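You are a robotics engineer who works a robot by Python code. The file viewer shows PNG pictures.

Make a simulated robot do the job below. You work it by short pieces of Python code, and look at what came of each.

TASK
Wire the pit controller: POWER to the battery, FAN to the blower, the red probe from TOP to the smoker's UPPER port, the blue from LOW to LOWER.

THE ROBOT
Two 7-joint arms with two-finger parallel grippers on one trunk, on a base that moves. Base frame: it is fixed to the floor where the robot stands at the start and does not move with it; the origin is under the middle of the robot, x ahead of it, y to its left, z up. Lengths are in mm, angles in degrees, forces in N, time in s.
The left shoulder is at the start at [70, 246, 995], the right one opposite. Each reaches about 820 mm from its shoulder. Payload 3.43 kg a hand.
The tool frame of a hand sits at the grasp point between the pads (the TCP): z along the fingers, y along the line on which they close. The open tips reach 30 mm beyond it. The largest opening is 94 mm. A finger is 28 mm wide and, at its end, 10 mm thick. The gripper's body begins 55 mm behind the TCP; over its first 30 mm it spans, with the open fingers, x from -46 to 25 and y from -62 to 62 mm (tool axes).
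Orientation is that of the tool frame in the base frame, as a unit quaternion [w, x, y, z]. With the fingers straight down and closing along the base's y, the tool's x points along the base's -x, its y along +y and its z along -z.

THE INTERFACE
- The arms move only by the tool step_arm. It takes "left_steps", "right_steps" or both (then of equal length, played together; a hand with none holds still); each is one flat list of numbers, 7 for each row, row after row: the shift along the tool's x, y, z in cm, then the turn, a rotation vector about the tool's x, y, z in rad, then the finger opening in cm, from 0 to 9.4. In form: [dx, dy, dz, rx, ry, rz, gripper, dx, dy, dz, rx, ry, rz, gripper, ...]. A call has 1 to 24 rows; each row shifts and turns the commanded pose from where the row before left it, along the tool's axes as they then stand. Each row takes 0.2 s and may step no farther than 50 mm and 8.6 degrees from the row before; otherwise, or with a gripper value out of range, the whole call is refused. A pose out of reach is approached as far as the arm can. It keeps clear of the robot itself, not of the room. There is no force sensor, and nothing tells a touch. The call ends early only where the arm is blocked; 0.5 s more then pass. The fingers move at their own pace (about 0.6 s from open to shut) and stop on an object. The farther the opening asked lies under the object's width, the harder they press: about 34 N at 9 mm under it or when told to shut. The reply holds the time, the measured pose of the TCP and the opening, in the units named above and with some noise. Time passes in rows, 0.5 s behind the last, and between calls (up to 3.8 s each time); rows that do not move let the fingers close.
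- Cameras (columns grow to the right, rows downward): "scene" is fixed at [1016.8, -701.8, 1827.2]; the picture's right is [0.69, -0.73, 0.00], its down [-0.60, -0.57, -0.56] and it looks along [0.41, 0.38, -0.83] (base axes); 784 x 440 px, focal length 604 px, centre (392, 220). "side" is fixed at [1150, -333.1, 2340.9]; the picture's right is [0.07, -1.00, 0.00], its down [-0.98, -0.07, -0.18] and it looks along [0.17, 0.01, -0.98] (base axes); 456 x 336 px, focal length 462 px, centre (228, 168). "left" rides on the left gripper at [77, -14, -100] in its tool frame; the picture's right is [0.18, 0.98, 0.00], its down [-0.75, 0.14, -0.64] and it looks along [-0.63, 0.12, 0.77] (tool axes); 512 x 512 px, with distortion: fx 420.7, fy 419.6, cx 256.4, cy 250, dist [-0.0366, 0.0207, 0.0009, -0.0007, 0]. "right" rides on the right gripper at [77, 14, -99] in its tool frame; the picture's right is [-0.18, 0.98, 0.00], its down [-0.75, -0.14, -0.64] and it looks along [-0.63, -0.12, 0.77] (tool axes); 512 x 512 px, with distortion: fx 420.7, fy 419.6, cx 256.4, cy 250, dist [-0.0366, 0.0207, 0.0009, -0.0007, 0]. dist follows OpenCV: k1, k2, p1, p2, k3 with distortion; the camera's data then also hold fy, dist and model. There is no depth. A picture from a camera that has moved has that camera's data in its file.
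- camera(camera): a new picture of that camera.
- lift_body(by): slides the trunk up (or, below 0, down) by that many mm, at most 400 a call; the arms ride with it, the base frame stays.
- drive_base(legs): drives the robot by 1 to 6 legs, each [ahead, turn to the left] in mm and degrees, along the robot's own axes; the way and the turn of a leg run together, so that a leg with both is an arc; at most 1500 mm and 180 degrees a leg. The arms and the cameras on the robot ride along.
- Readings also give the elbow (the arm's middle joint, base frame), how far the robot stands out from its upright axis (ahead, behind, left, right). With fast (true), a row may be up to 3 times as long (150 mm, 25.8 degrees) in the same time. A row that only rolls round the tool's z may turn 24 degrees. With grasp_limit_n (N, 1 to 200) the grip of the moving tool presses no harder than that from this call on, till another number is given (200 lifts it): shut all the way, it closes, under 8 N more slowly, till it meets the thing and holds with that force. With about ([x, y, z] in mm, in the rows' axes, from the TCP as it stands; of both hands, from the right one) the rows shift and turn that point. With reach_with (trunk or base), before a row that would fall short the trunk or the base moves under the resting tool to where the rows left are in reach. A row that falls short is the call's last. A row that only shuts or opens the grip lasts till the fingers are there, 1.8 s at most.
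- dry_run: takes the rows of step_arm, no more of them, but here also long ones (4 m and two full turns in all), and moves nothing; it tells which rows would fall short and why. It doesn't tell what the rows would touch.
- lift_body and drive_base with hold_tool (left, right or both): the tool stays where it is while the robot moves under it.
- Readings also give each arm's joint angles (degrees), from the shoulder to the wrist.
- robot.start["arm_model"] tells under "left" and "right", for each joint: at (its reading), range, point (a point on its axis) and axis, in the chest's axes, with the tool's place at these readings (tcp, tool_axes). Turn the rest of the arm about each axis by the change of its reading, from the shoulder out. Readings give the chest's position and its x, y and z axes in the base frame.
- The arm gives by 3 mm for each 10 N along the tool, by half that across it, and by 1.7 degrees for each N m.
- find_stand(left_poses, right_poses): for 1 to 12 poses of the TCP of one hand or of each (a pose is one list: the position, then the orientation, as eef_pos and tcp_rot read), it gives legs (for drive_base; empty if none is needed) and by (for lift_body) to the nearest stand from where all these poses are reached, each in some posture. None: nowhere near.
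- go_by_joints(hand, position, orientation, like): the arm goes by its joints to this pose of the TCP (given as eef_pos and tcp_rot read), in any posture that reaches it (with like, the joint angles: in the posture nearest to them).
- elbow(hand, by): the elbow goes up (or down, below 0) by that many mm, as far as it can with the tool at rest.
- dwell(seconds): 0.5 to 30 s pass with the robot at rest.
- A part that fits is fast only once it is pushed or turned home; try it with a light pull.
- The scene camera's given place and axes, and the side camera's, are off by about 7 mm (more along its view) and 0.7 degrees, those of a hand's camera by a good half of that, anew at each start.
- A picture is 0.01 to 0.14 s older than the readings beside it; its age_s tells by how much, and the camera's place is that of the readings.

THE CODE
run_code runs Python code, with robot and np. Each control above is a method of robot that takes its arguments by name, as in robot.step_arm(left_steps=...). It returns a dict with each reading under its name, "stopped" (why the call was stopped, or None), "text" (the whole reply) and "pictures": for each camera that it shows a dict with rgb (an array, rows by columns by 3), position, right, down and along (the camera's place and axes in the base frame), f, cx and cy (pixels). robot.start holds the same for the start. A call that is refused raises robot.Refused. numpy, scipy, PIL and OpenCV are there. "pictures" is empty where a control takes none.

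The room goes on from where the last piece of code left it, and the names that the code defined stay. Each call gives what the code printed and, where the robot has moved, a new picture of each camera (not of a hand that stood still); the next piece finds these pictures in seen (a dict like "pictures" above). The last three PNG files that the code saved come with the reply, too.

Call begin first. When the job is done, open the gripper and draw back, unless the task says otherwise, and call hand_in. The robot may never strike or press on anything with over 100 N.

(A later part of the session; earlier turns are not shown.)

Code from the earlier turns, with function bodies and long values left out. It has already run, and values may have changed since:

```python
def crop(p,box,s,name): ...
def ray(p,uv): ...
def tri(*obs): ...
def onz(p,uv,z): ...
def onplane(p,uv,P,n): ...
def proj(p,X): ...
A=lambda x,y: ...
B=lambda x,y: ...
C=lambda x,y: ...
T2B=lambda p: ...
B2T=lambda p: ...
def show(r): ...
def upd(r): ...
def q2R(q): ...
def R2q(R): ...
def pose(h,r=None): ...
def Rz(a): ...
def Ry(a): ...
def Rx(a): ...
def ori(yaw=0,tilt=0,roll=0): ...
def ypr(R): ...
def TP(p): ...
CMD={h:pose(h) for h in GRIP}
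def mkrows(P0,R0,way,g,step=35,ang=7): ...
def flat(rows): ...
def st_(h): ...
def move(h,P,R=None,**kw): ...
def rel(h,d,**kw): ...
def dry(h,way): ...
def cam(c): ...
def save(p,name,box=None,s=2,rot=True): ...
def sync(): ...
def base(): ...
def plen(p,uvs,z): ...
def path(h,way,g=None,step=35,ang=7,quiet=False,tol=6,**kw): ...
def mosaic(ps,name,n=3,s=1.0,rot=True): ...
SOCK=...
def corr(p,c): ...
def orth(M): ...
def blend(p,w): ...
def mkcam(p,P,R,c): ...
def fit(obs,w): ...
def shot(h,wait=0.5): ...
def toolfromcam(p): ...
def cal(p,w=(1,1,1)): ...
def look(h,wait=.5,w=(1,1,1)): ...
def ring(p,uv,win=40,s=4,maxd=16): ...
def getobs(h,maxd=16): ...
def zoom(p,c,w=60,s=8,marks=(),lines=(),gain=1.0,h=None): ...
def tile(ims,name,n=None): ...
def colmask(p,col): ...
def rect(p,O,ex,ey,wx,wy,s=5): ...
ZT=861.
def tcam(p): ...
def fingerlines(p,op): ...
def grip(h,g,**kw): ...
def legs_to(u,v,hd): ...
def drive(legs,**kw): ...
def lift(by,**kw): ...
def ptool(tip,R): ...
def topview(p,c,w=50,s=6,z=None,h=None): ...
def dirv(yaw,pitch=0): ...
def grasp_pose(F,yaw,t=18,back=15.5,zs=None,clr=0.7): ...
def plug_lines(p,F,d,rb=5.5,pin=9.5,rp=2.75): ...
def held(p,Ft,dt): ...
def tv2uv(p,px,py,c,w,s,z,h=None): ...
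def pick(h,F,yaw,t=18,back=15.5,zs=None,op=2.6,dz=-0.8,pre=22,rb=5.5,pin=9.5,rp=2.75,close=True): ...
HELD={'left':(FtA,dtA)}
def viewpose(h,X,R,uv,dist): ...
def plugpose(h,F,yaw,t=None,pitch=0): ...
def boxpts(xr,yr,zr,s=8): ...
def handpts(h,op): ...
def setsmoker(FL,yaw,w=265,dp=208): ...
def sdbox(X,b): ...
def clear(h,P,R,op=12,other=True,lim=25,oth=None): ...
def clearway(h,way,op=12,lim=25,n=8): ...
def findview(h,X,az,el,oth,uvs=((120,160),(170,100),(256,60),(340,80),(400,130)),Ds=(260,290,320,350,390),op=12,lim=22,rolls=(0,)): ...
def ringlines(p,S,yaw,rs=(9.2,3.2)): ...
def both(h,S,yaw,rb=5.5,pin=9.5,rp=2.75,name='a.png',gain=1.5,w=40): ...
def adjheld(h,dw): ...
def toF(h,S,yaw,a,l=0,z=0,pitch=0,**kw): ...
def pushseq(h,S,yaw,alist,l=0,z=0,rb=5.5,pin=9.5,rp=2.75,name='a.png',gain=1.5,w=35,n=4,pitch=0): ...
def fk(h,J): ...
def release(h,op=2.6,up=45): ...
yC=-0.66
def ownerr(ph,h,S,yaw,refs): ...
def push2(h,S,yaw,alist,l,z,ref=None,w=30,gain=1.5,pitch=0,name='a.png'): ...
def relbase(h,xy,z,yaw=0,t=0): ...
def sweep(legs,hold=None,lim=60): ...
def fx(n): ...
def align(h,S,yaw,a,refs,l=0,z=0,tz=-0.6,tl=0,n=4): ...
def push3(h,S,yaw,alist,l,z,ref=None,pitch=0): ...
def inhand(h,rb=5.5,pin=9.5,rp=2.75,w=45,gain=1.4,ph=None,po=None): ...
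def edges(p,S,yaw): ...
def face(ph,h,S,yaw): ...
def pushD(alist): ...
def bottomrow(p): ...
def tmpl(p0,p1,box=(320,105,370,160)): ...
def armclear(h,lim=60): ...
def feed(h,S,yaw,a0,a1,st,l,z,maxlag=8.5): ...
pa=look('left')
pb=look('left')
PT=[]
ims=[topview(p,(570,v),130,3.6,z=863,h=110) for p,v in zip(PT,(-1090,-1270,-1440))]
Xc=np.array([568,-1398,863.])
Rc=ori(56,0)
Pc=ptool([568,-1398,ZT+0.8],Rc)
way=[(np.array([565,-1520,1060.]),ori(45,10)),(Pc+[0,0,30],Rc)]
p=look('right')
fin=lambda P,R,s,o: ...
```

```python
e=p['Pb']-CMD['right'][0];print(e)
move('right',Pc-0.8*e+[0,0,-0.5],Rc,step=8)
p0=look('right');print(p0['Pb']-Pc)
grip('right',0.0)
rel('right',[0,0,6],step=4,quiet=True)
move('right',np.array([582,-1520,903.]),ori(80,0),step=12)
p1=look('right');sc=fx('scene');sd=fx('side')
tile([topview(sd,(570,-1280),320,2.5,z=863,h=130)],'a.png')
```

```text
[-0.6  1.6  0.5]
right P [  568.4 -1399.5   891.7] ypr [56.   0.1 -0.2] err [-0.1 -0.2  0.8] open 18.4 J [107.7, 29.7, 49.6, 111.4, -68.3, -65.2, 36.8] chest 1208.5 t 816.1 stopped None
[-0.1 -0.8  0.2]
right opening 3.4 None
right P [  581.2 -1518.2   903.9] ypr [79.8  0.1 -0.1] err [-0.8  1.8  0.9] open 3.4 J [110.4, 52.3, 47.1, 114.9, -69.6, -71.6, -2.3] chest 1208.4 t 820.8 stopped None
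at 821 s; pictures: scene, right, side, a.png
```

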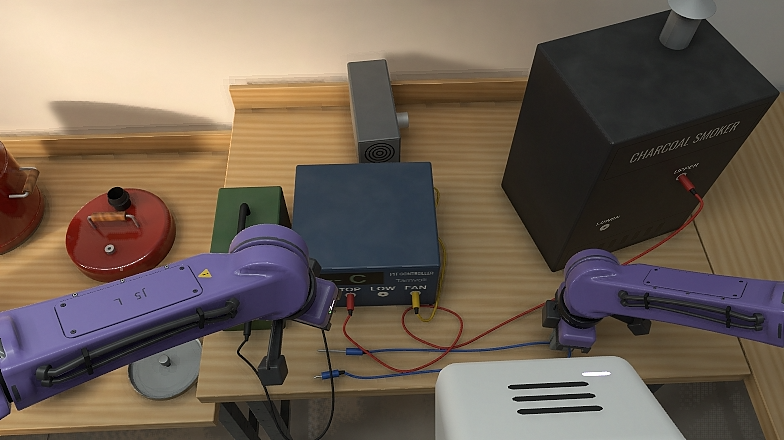

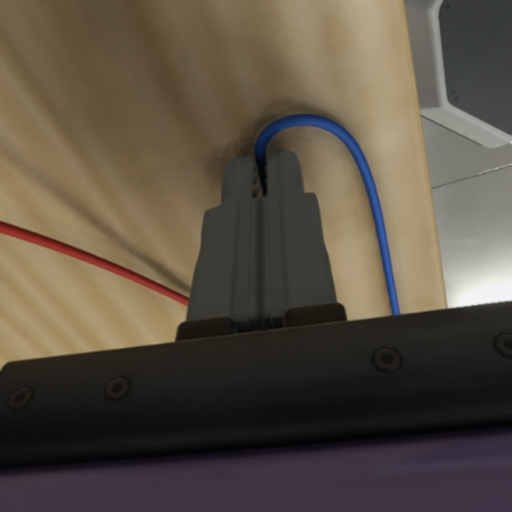

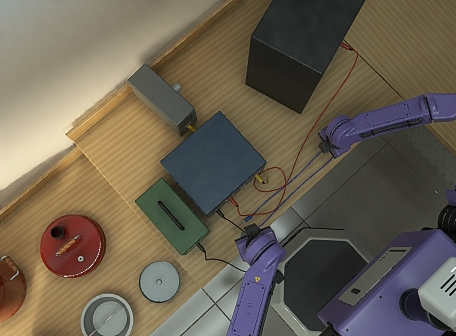

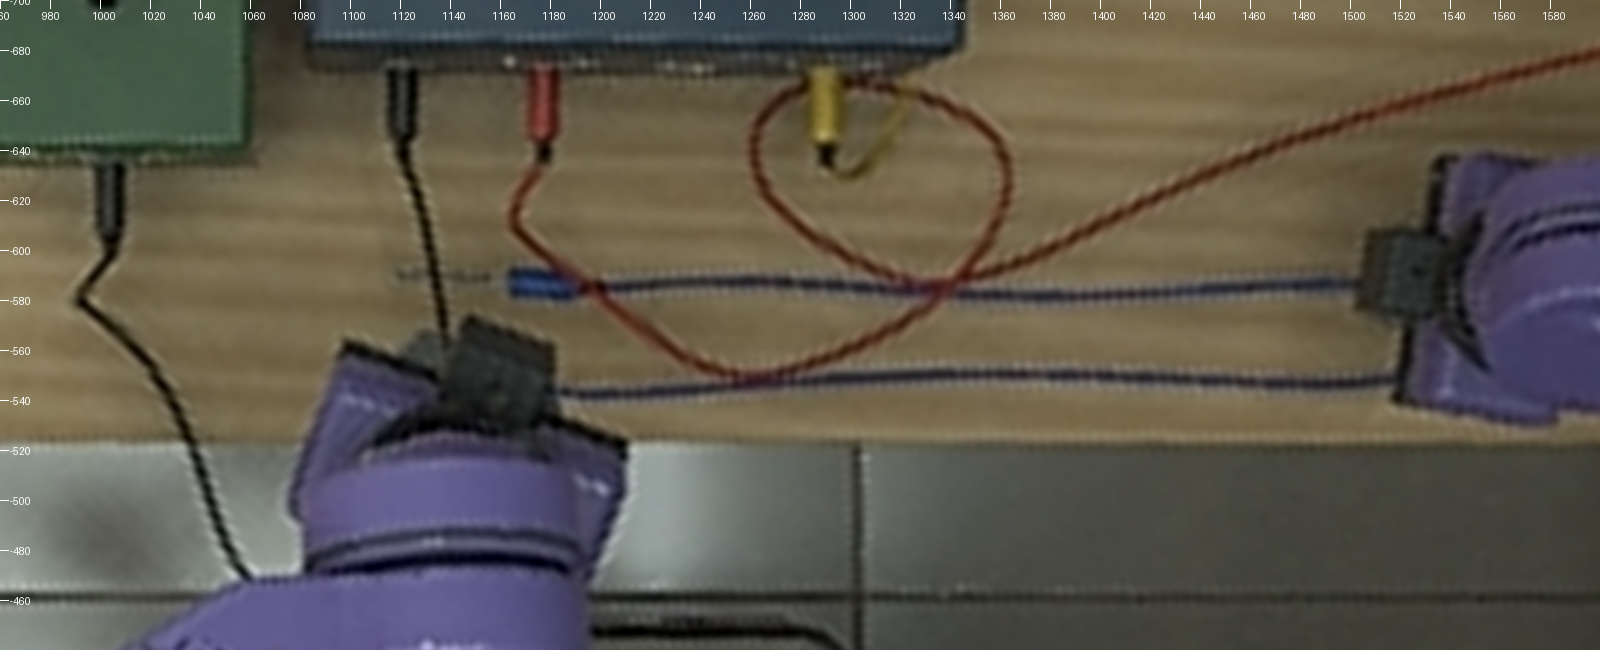

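```python
move('right',np.array([584,-1660,903.]),ori(85,0),step=9);armclear('right')
sd=fx('side')
tile([topview(sd,(570,-1380),320,2.5,z=863,h=130)],'a.png')
```

```text
right P [  582.5 -1658.7   905. ] ypr [84.8  0.  -0.1] err [-1.5  1.3  2. ] open 3.3 J [113.5, 73.2, 44.4, 109.6, -69.3, -77.9, -28.8] chest 1209.8 t 825.1 stopped None
right elbow [  314.1 -1806.8  1233.1] {}
at 825 s; pictures: scene, right, side, a.png
```

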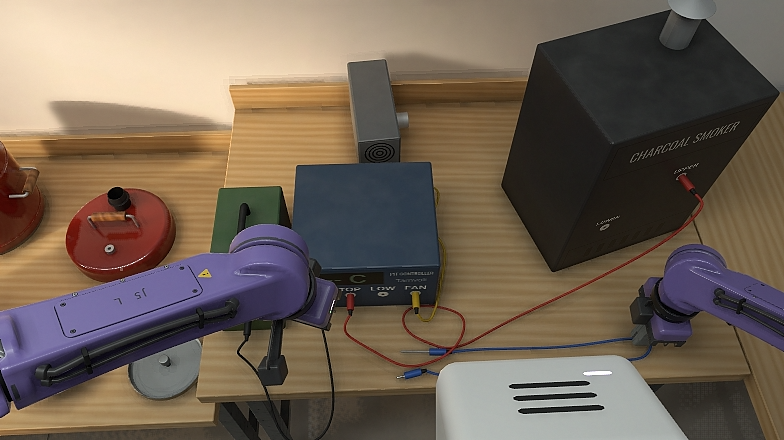

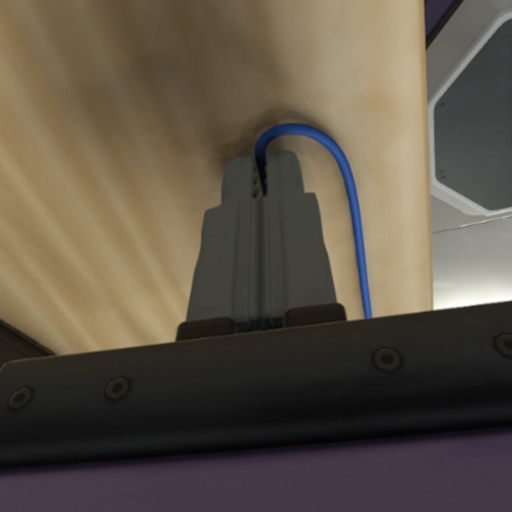

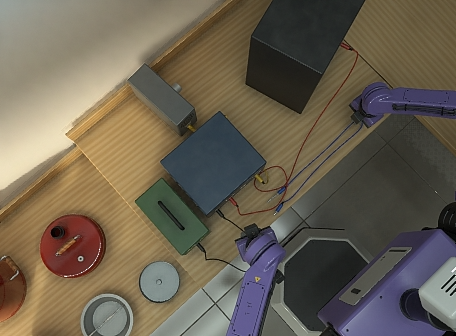

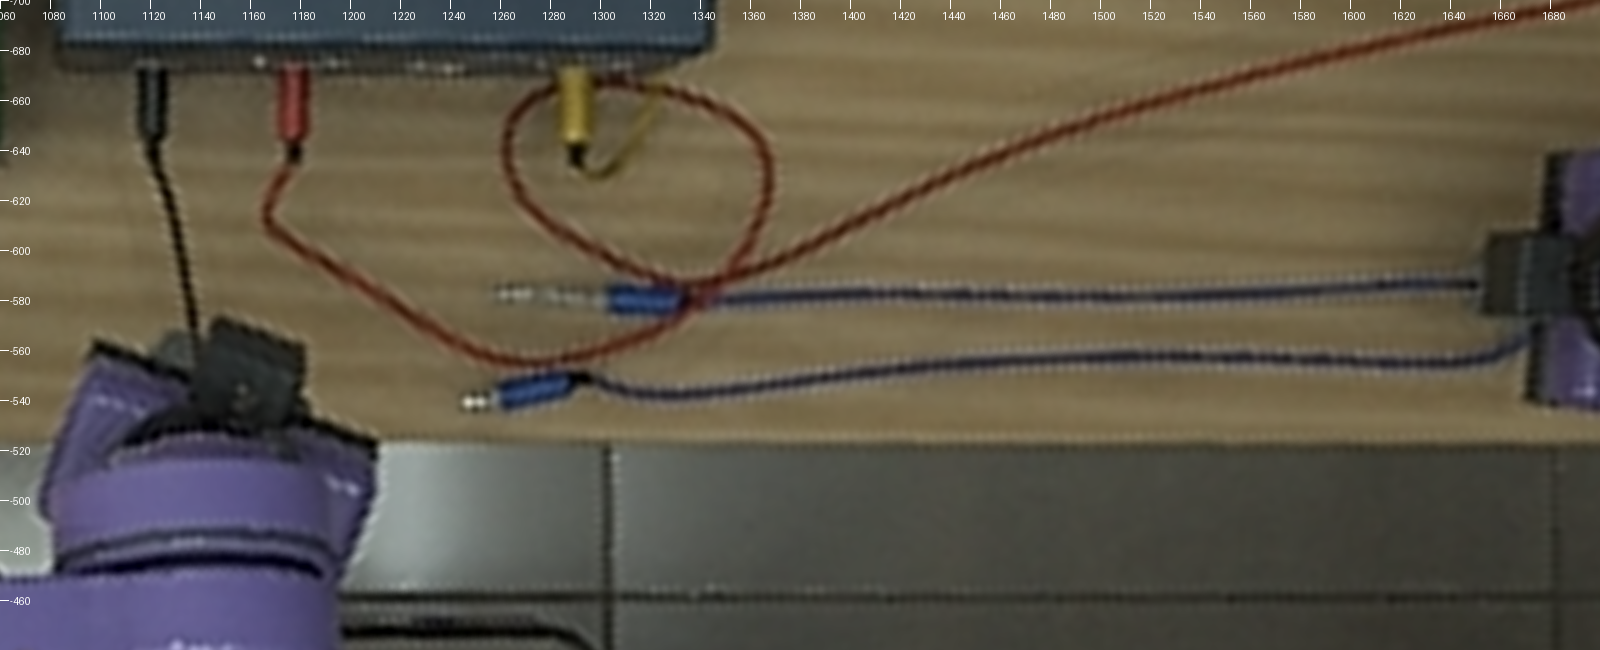

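```python
way=[(np.array([596,-1790,901.]),ori(88,0))]
print(clearway('right',way,op=4,lim=30));dry('right',way)
path('right',way,step=8);armclear('right')
sd=fx('side')
tile([topview(sd,(570,-1480),320,2.5,z=863,h=130)],'a.png')
```

```text
{'finger-table': 10.0}
every row is in reach
right P [  595.6 -1789.8   902.9] ypr [87.9 -0.2  0.1] err [-0.4  0.2  1.9] open 3.3 J [114.5, 79.2, 43.2, 92.1, -63.5, -79.6, -55.0] chest 1209.8 t 829.1 stopped None
right elbow [  286.2 -1814.3  1220.6] {}
at 829 s; pictures: scene, right, side, a.png
```

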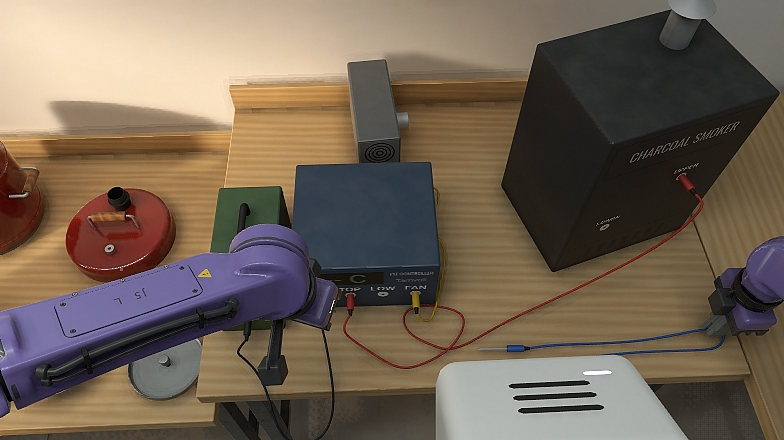

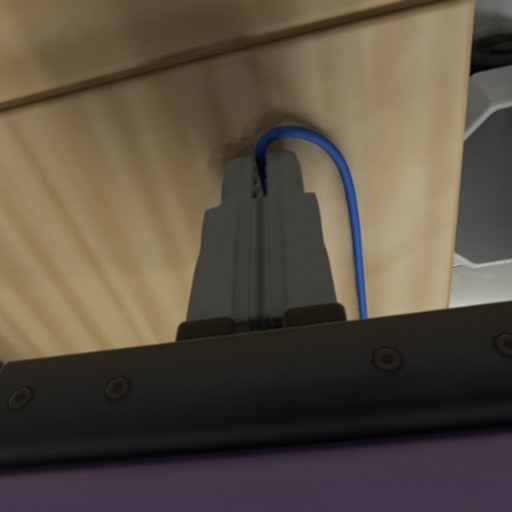

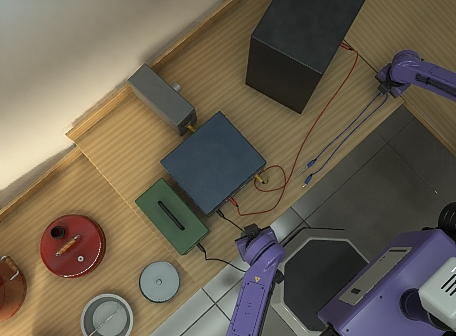

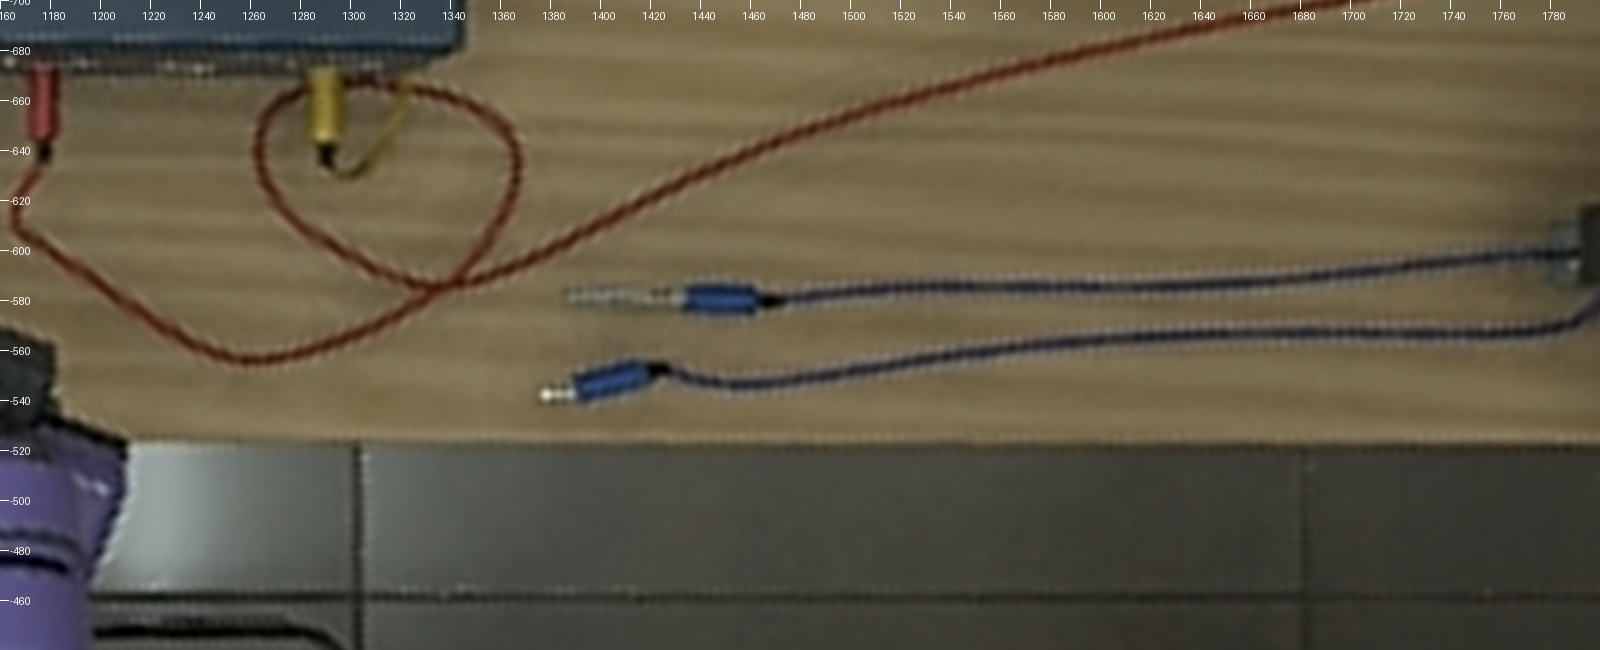

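```python
rel('right',[0,0,-8],step=4,quiet=True);grip('right',1.6);rel('right',[0,0,60],step=12,quiet=True)
Fj=np.array([544,-1390,866.5]);Pg,Rg=grasp_pose(Fj,102,20)
way=[(np.array([570,-1600,985.]),ori(95,10)),(Pg+[0,25,65],Rg)]
print(clearway('right',way,op=26,lim=30));dry('right',way+[(Pg,Rg)])
path('right',way,step=25,g=5.0);armclear('right')
p1=look('right')
tile([topview(p1,(562,-1415),50,9,z=866.5,h=40)],'a.png')
```

```text
right opening 16.3 None
{}
every row is in reach
right P [  547.7 -1389.    962.2] ypr [101.9  19.9  -0.1] err [-1.7  1.2  2.5] open 49.8 J [109.2, 47.0, 57.1, 119.6, -57.3, -60.2, -24.6] chest 1211.8 t 836.0 stopped None
right elbow [  419.  -1728.8  1265.9] {}
at 836 s; pictures: scene, right, side, a.png
```

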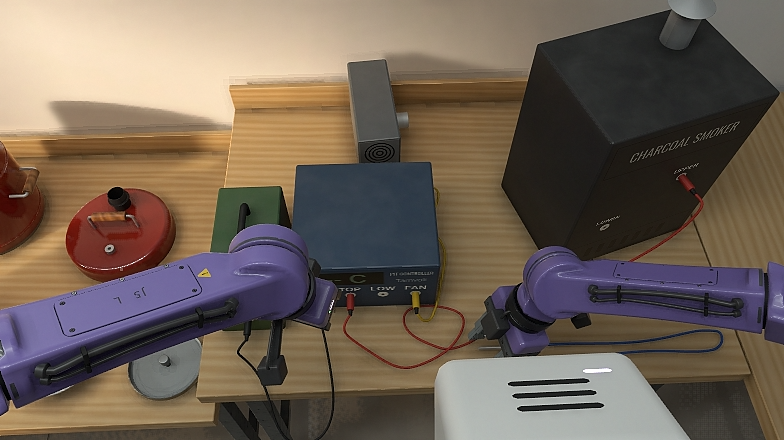

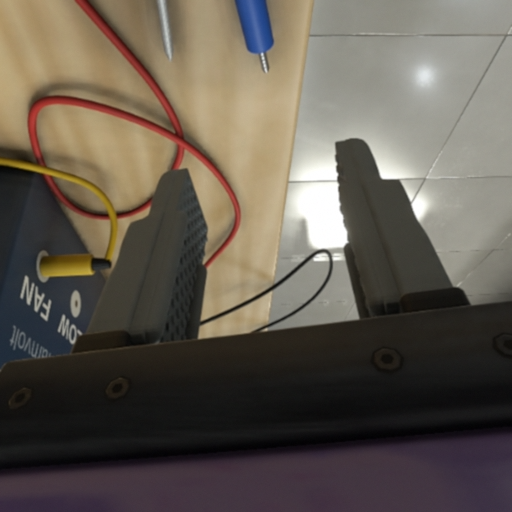

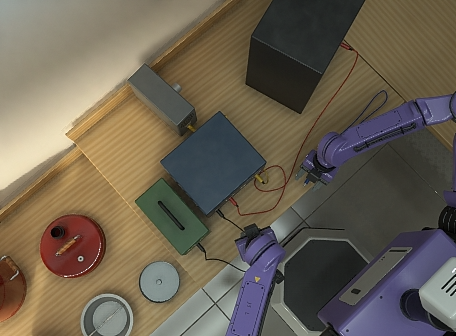

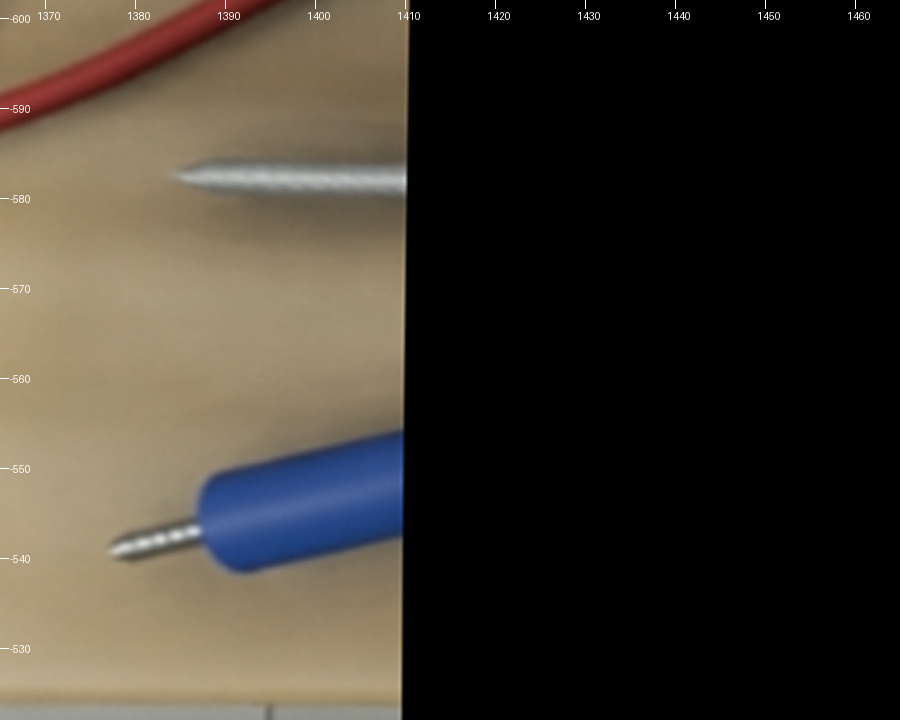

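```python
Fj=np.array([544.0,-1390.6,866.5]);Pg,Rg=grasp_pose(Fj,103,20)
move('right',Pg+[0,0,22],Rg,g=2.4,step=12)
p=look('right')
tile([zoom(p,(256,150),70,5,h=90,lines=plug_lines(p,Fj,dirv(103),5.5,14,1.75),gain=1.3)],'a.png')
```

```text
right P [  547.8 -1413.3   918.9] ypr [102.9  20.1  -0.1] err [-2.   2.4  2.2] open 24.3 J [105.2, 49.9, 54.2, 118.2, -61.4, -57.3, -30.8] chest 1205.7 t 837.9 stopped None
at 838 s; pictures: scene, right, side, a.png
```

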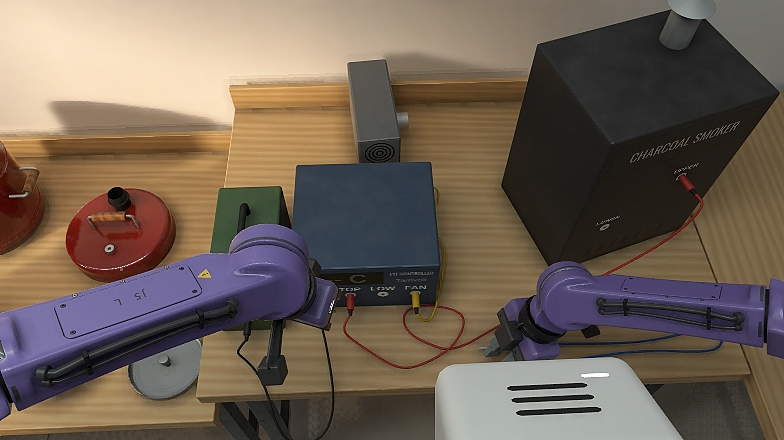

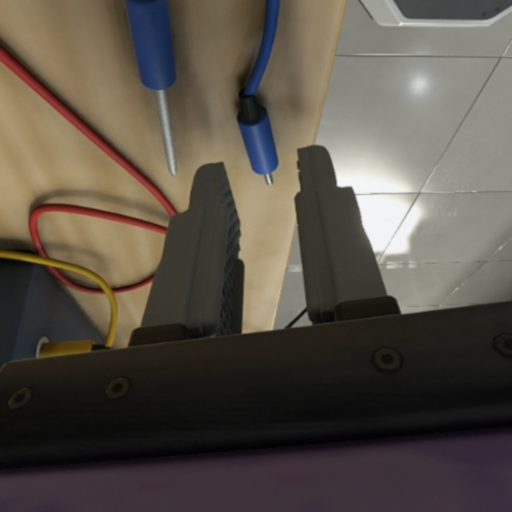

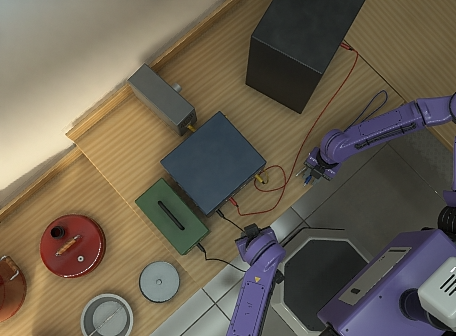

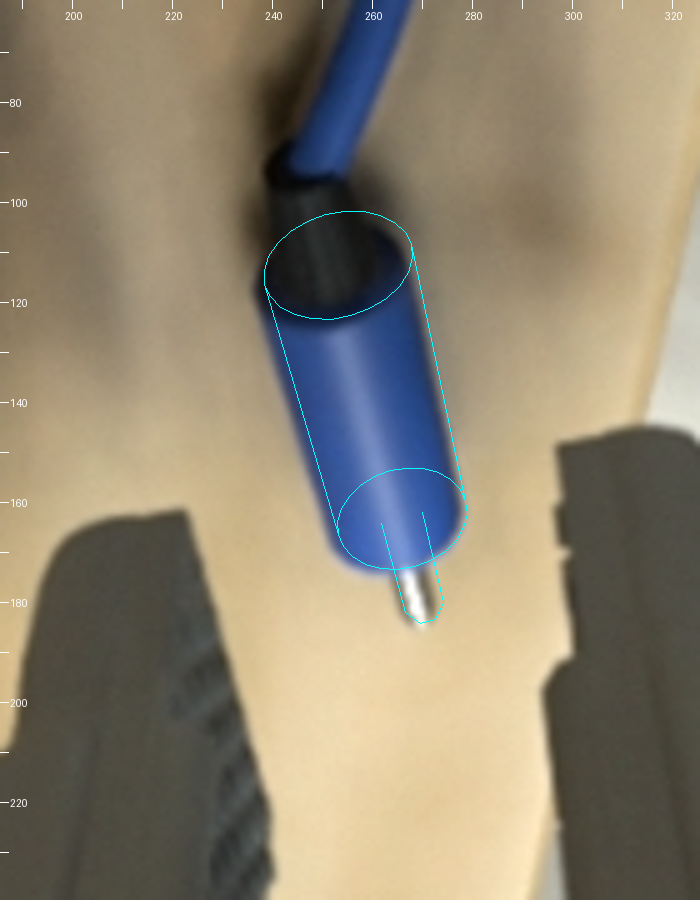

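```python
Fj=np.array([544.4,-1390.2,866.5])
HELD['right']=pick('right',Fj,103.5,t=20,op=2.4,rb=5.5,pin=14,rp=1.75)
print(HELD['right'])
```

```text
pre err [-0.7  0.3  1. ]
at grasp [-0.6  0.8 -0.2] [103.5  20.1  -0. ]
Ft [-13.7  -0.3  34.8]
right opening 10.2 None
right P [  548.7 -1414.9   923.8] ypr [103.3  20.1  -0.1] err [-2.2  0.5  0.6] open 10.2 J [104.0, 50.7, 56.2, 118.0, -61.0, -59.3, -30.7] chest 1208.5 t 843.1 stopped None
(array([-13.7,   0. ,  34.8]), array([-0.9,  0. ,  0.3]))
at 844 s; pictures: scene, right, side, a.png
```

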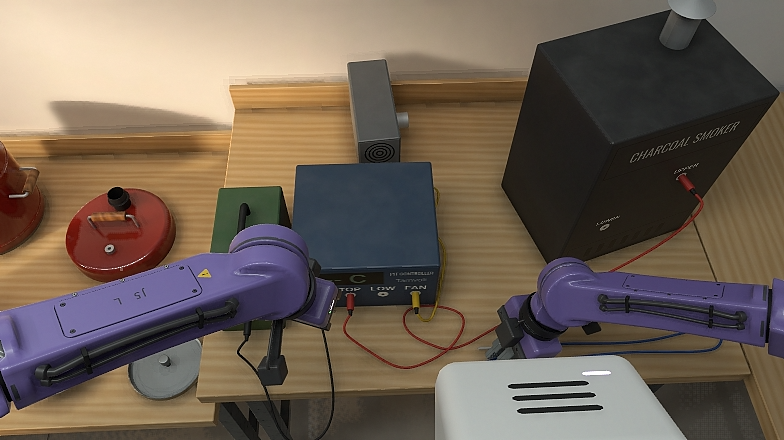

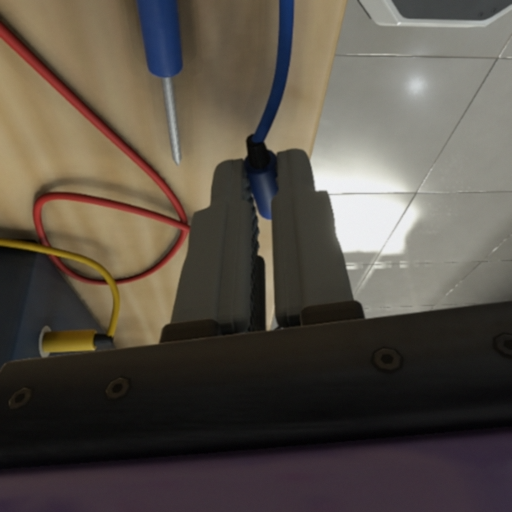

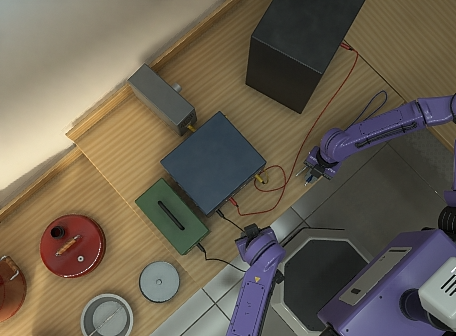

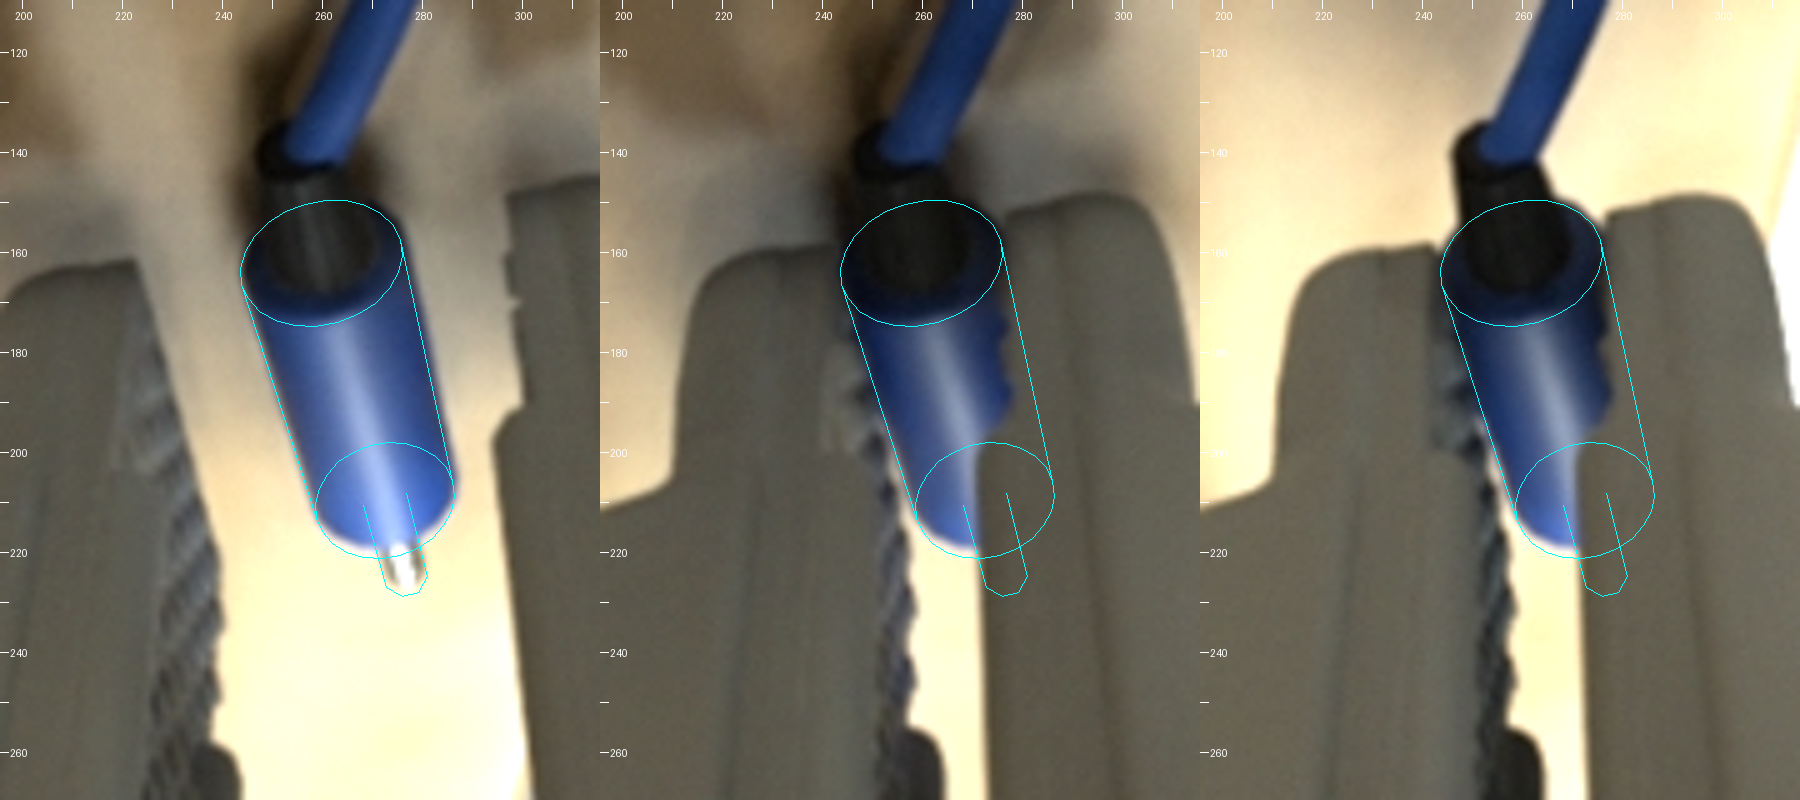

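```python
S=SOCK['LOW'];oth=plugpose('right',S+dirv(yC)*-18,yC);print(oth[0],clear('right',*plugpose('right',S,yC),op=10,other=False))
for az,el in((-80,-22),(-72,-22),(-72,-15),(-65,-18),(-75,-30)):
    print(az,el,findview('left',S-[10,0,0],az,el,oth,uvs=((392,160),(340,100),(256,60),(170,80),(120,130)),Ds=(230,260,290,320,350),op=26)[:3])
```

```text
[  627.1 -1228.    937.7] {'finger-ctl': 1.2, 'body-ctl': 5.1}
-80 -22 []
-72 -22 [(290, (392, 160), array([  577.4, -1090.5,   998. ]), (np.float64(-96.6), np.float64(42.0), 0)), (290, (340, 100), array([  595.6, -1090.6,  1013.6]), (np.float64(-87.8), np.float64(49.6), 0)), (350, (256, 60), array([  603.1, -1031.1,  1043.2]), (np.float64(-75.5), np.float64(53.1), 0))]
-72 -15 [(350, (392, 160), array([  558. , -1026.3,   995.8]), (np.float64(-95.6), np.float64(49.7), 0)), (350, (340, 100), array([  575.5, -1024.3,  1010.5]), (np.float64(-87.1), np.float64(56.9), 0))]
-65 -18 [(320, (392, 160), array([  547.5, -1070.4,   997.3]), (np.float64(-89.0), np.float64(46.4), 0)), (320, (340, 100), array([  565.1, -1067.2,  1012.4]), (np.float64(-80.3), np.float64(53.7), 0)), (350, (256, 60), array([  575.9, -1031.4,  1028.5]), (np.float64(-68.4), np.float64(57.1), 0))]
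-75 -30 [(320, (392, 160), array([  579.7, -1073.7,  1031.7]), (np.float64(-101.5), np.float64(33.2), 0)), (320, (340, 100), array([  598.4, -1077.8,  1047.8]), (np.float64(-91.9), np.float64(41.3), 0)), (320, (256, 60), array([  625.1, -1073.5,  1055.6]), (np.float64(-78.7), np.float64(45.0), 0))]
at 844 s; pictures: none, as the robot has not moved
```

```python
way=[(np.array([560,-1070,1080.]),ori(-65,40)),(np.array([595.6,-1090.6,1013.6]),ori(-87.8,49.6))]
print(clearway('left',way,op=26,lim=28));dry('left',way)
path('left',way,step=25);armclear('left')
Pp,Rp=plugpose('right',S+dirv(yC)*-45+[0,0,8],yC)
way=[(np.array([535,-1370,975.]),ori(80,20)),(np.array([545,-1270,975.]),ori(25,20)),(Pp,Rp)]
print(clearway('right',way,op=10,lim=28));dry('right',way)
path('right',way,step=16);armclear('right')
toF('right',S,yC,-22,0,0,step=8)
ph,po=both('right',S,yC,5.5,14,1.75)
```

```text
{'finger-bat': 25.4}
every row is in reach
left P [  594.7 -1091.5  1014.7] ypr [-87.7  49.5  -0. ] err [-0.9 -0.9  1.1] open 26.3 J [122.4, 69.5, 41.3, 112.6, -18.7, -54.5, -65.9] chest 1208.6 t 846.6 stopped None
left elbow [ 326.5 -777.9 1254.1] {}
{'body-other': 42.2}
every row is in reach
right P [  597.2 -1225.7   948.5] ypr [-0.6 20.2 -0.2] err [-2.9  2.   2.8] open 10.2 J [118.1, -4.6, 52.2, 98.5, -70.8, -59.8, 115.7] chest 1208.5 t 850.7 stopped None
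right elbow [  473.6 -1488.1  1325.2] {}
right P [  621.6 -1226.4   940.5] ypr [-0.6 20.3 -0.1] err [-1.5  1.5  2.8] open 10.2 J [114.7, -4.2, 51.8, 93.7, -71.2, -60.2, 111.9] chest 1208.8 t 852.1 stopped None
F-S (ahead,left,up) [-23.    1.4   2.2] dir [-0.4  0.2] cmd err [-1.1  1.3  2.1]
at 853 s; pictures: scene, right, left, side, a.png
```

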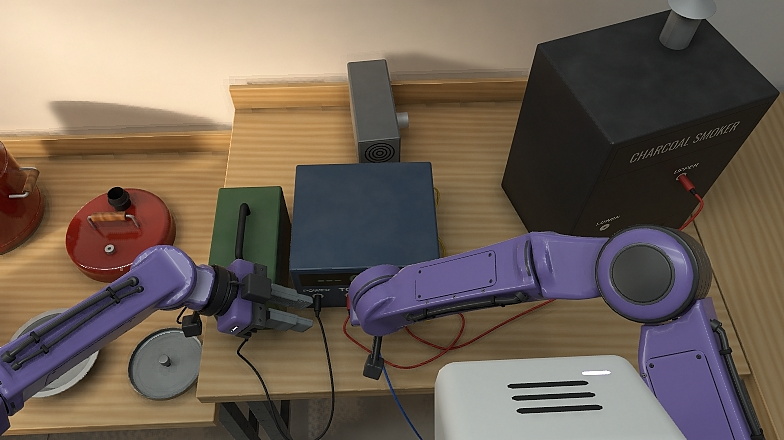

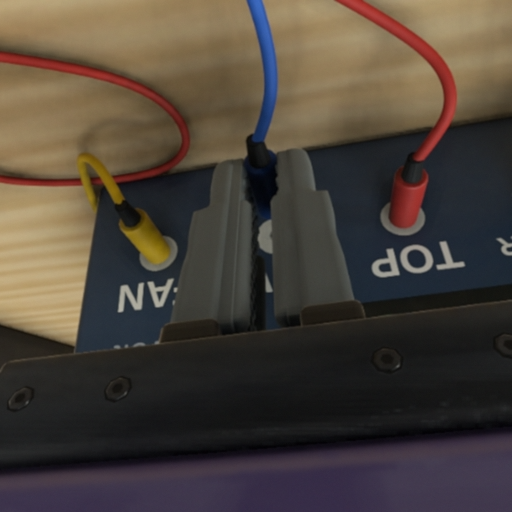

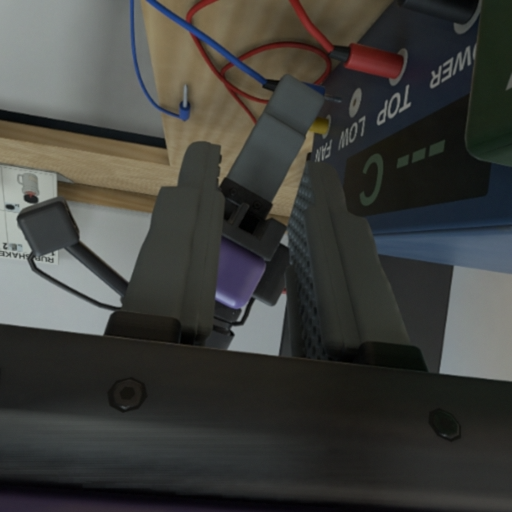

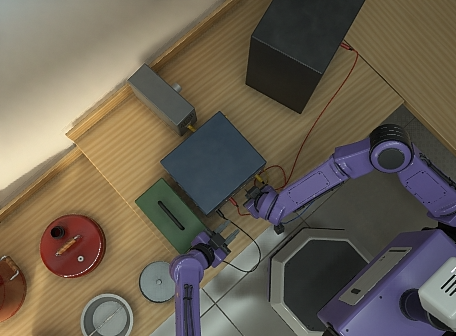

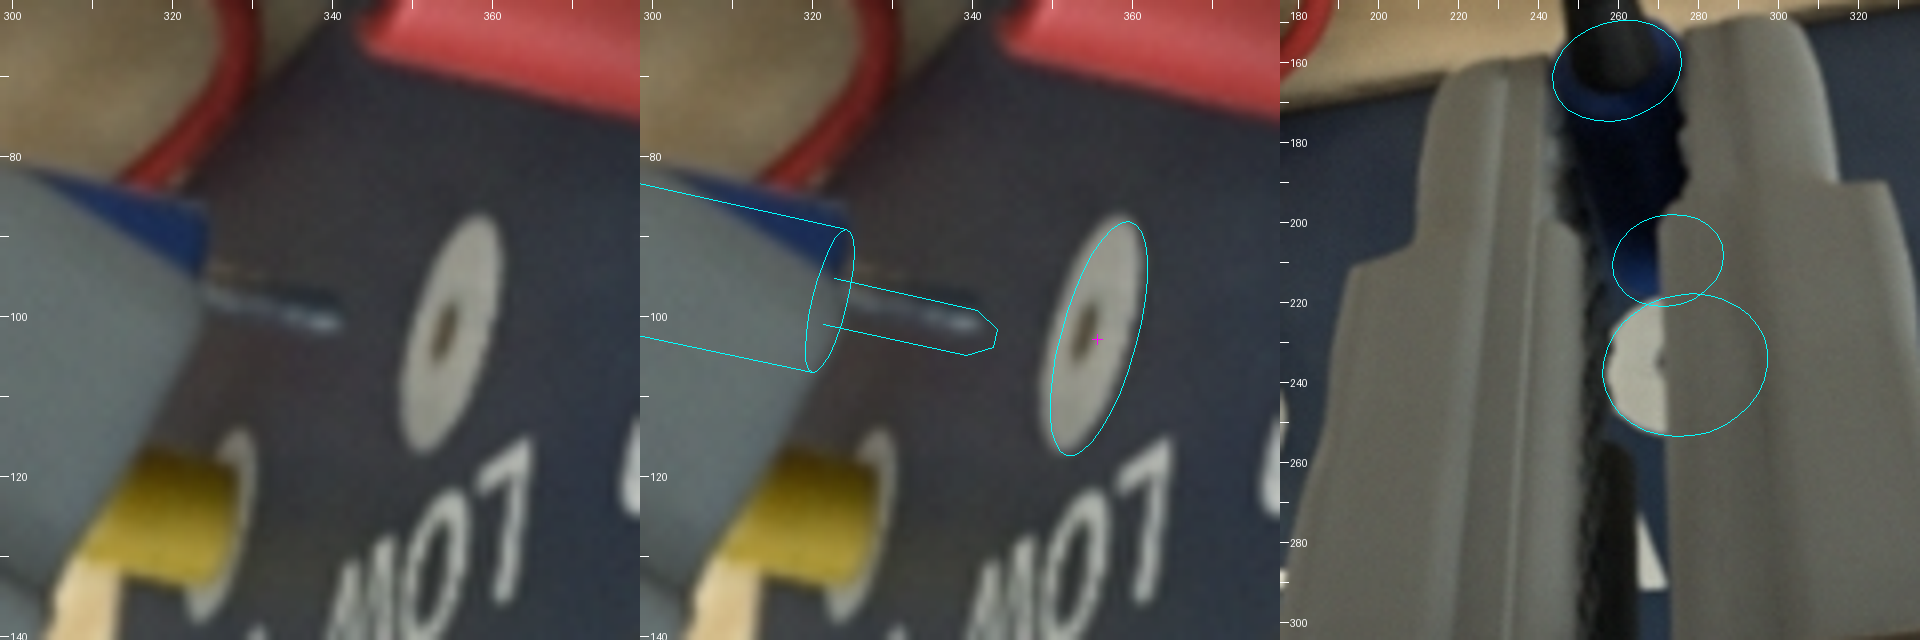

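```python
pa=look('left',0);upd(robot.dwell(seconds=2));pb=look('left',0)
print(tmpl(pa,pb,(170,78,200,126)),tmpl(pa,pb,(400,130,450,170)))
print(onz(pb,(184.5,85),866.5),onz(pb,(185,110),866.5))
tile([zoom(pb,(170,80),70,6,gain=1.3),topview(pb,(550,-1450),100,4.2,z=865,h=100)],'a.png')
```

```text
[-0.1 -0.1] [-0.2  0.2]
[  553.4 -1369.3   866.5] [  553.7 -1440.9   866.5]
at 855 s; pictures: scene, side, a.png
```

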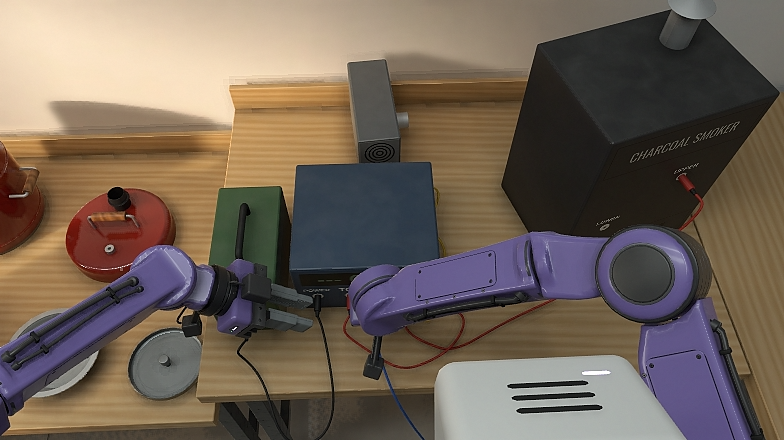

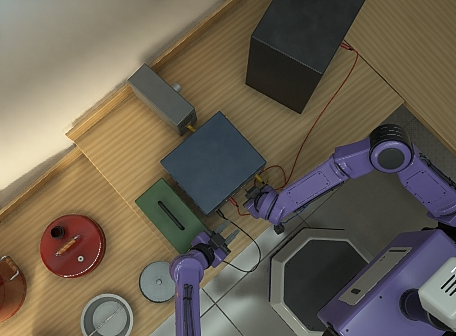

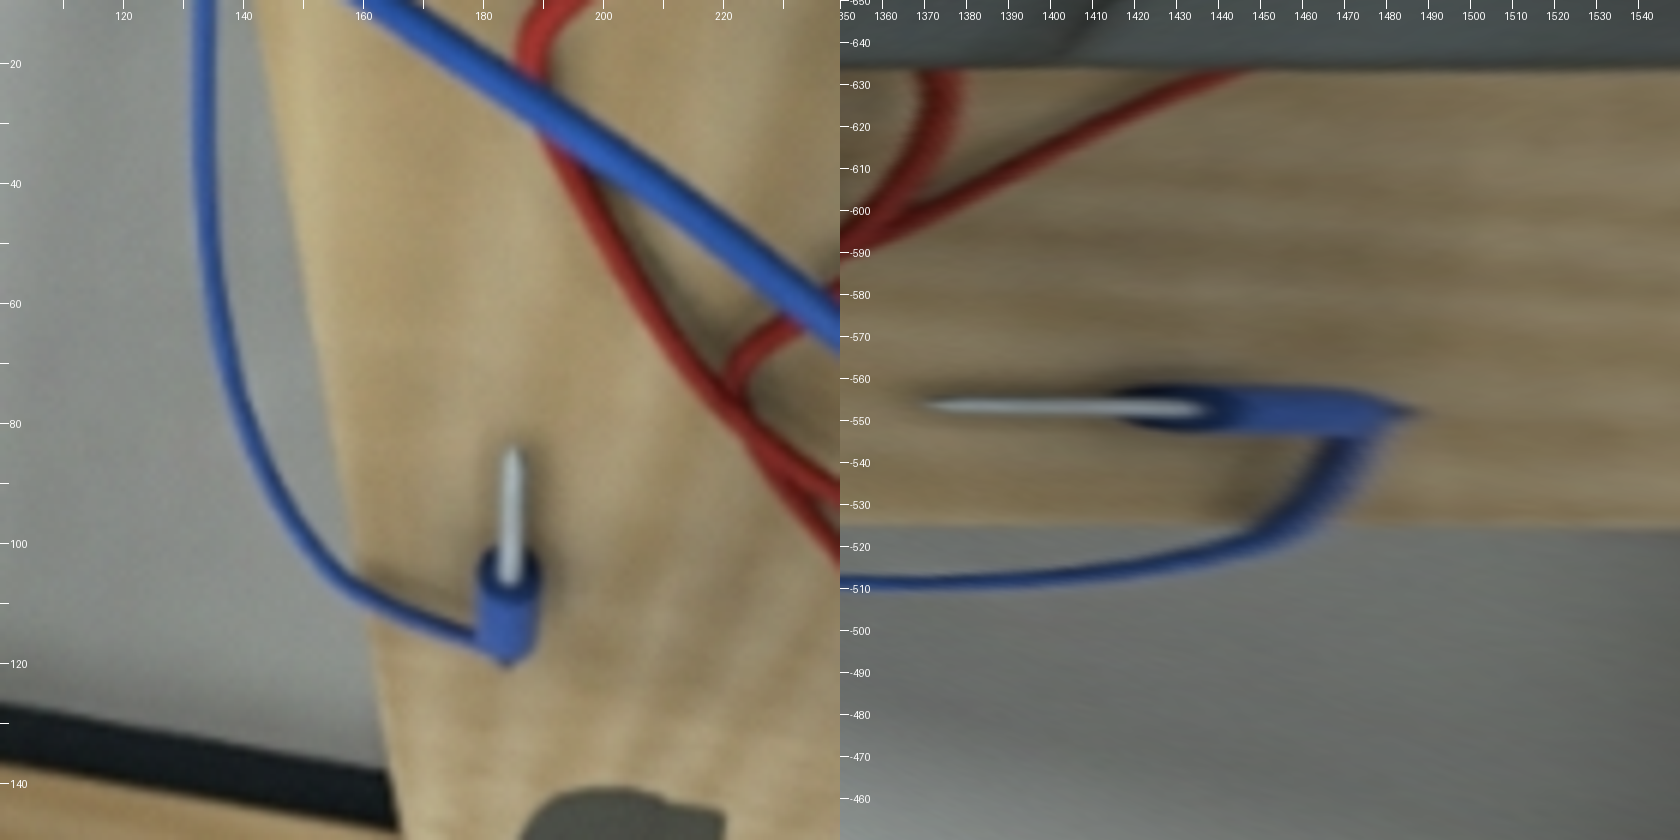

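```python
adjheld('right',[0,0,-1.4])
l,z=-1.0,-2.1
toF('right',S,yC,-16,l,z,step=2)
ph,po=both('right',S,yC,5.5,14,1.75,w=26)
print(tmpl(pa,po,(170,78,200,126)))
tile([zoom(ph,(268,220),35,12,lines=ringlines(ph,S,yC,(9.2,))+plug_lines(ph,*held(ph,*HELD['right']),5.5,14,1.75),gain=1.4),zoom(ph,proj(ph,SOCK['TOP']),35,12,lines=ringlines(ph,SOCK['TOP'],yC,(9.2,))),zoom(ph,proj(ph,SOCK['FAN']),35,12,lines=ringlines(ph,SOCK['FAN'],yC,(9.2,)))],'b.png',2)
```

```text
right P [  628.  -1226.8   939.7] ypr [-0.3 20.3 -0. ] err [-1.2  2.2  2.7] open 10.2 J [114.2, -4.1, 51.6, 92.6, -70.9, -60.1, 110.7] chest 1208.8 t 856.1 stopped None
F-S (ahead,left,up) [-17.2   0.5  -0.2] dir [-0.4  0.2] cmd err [-1.3  1.4  1.8]
[-0.1 -0.1]
at 857 s; pictures: scene, right, side, a.png, b.png
```

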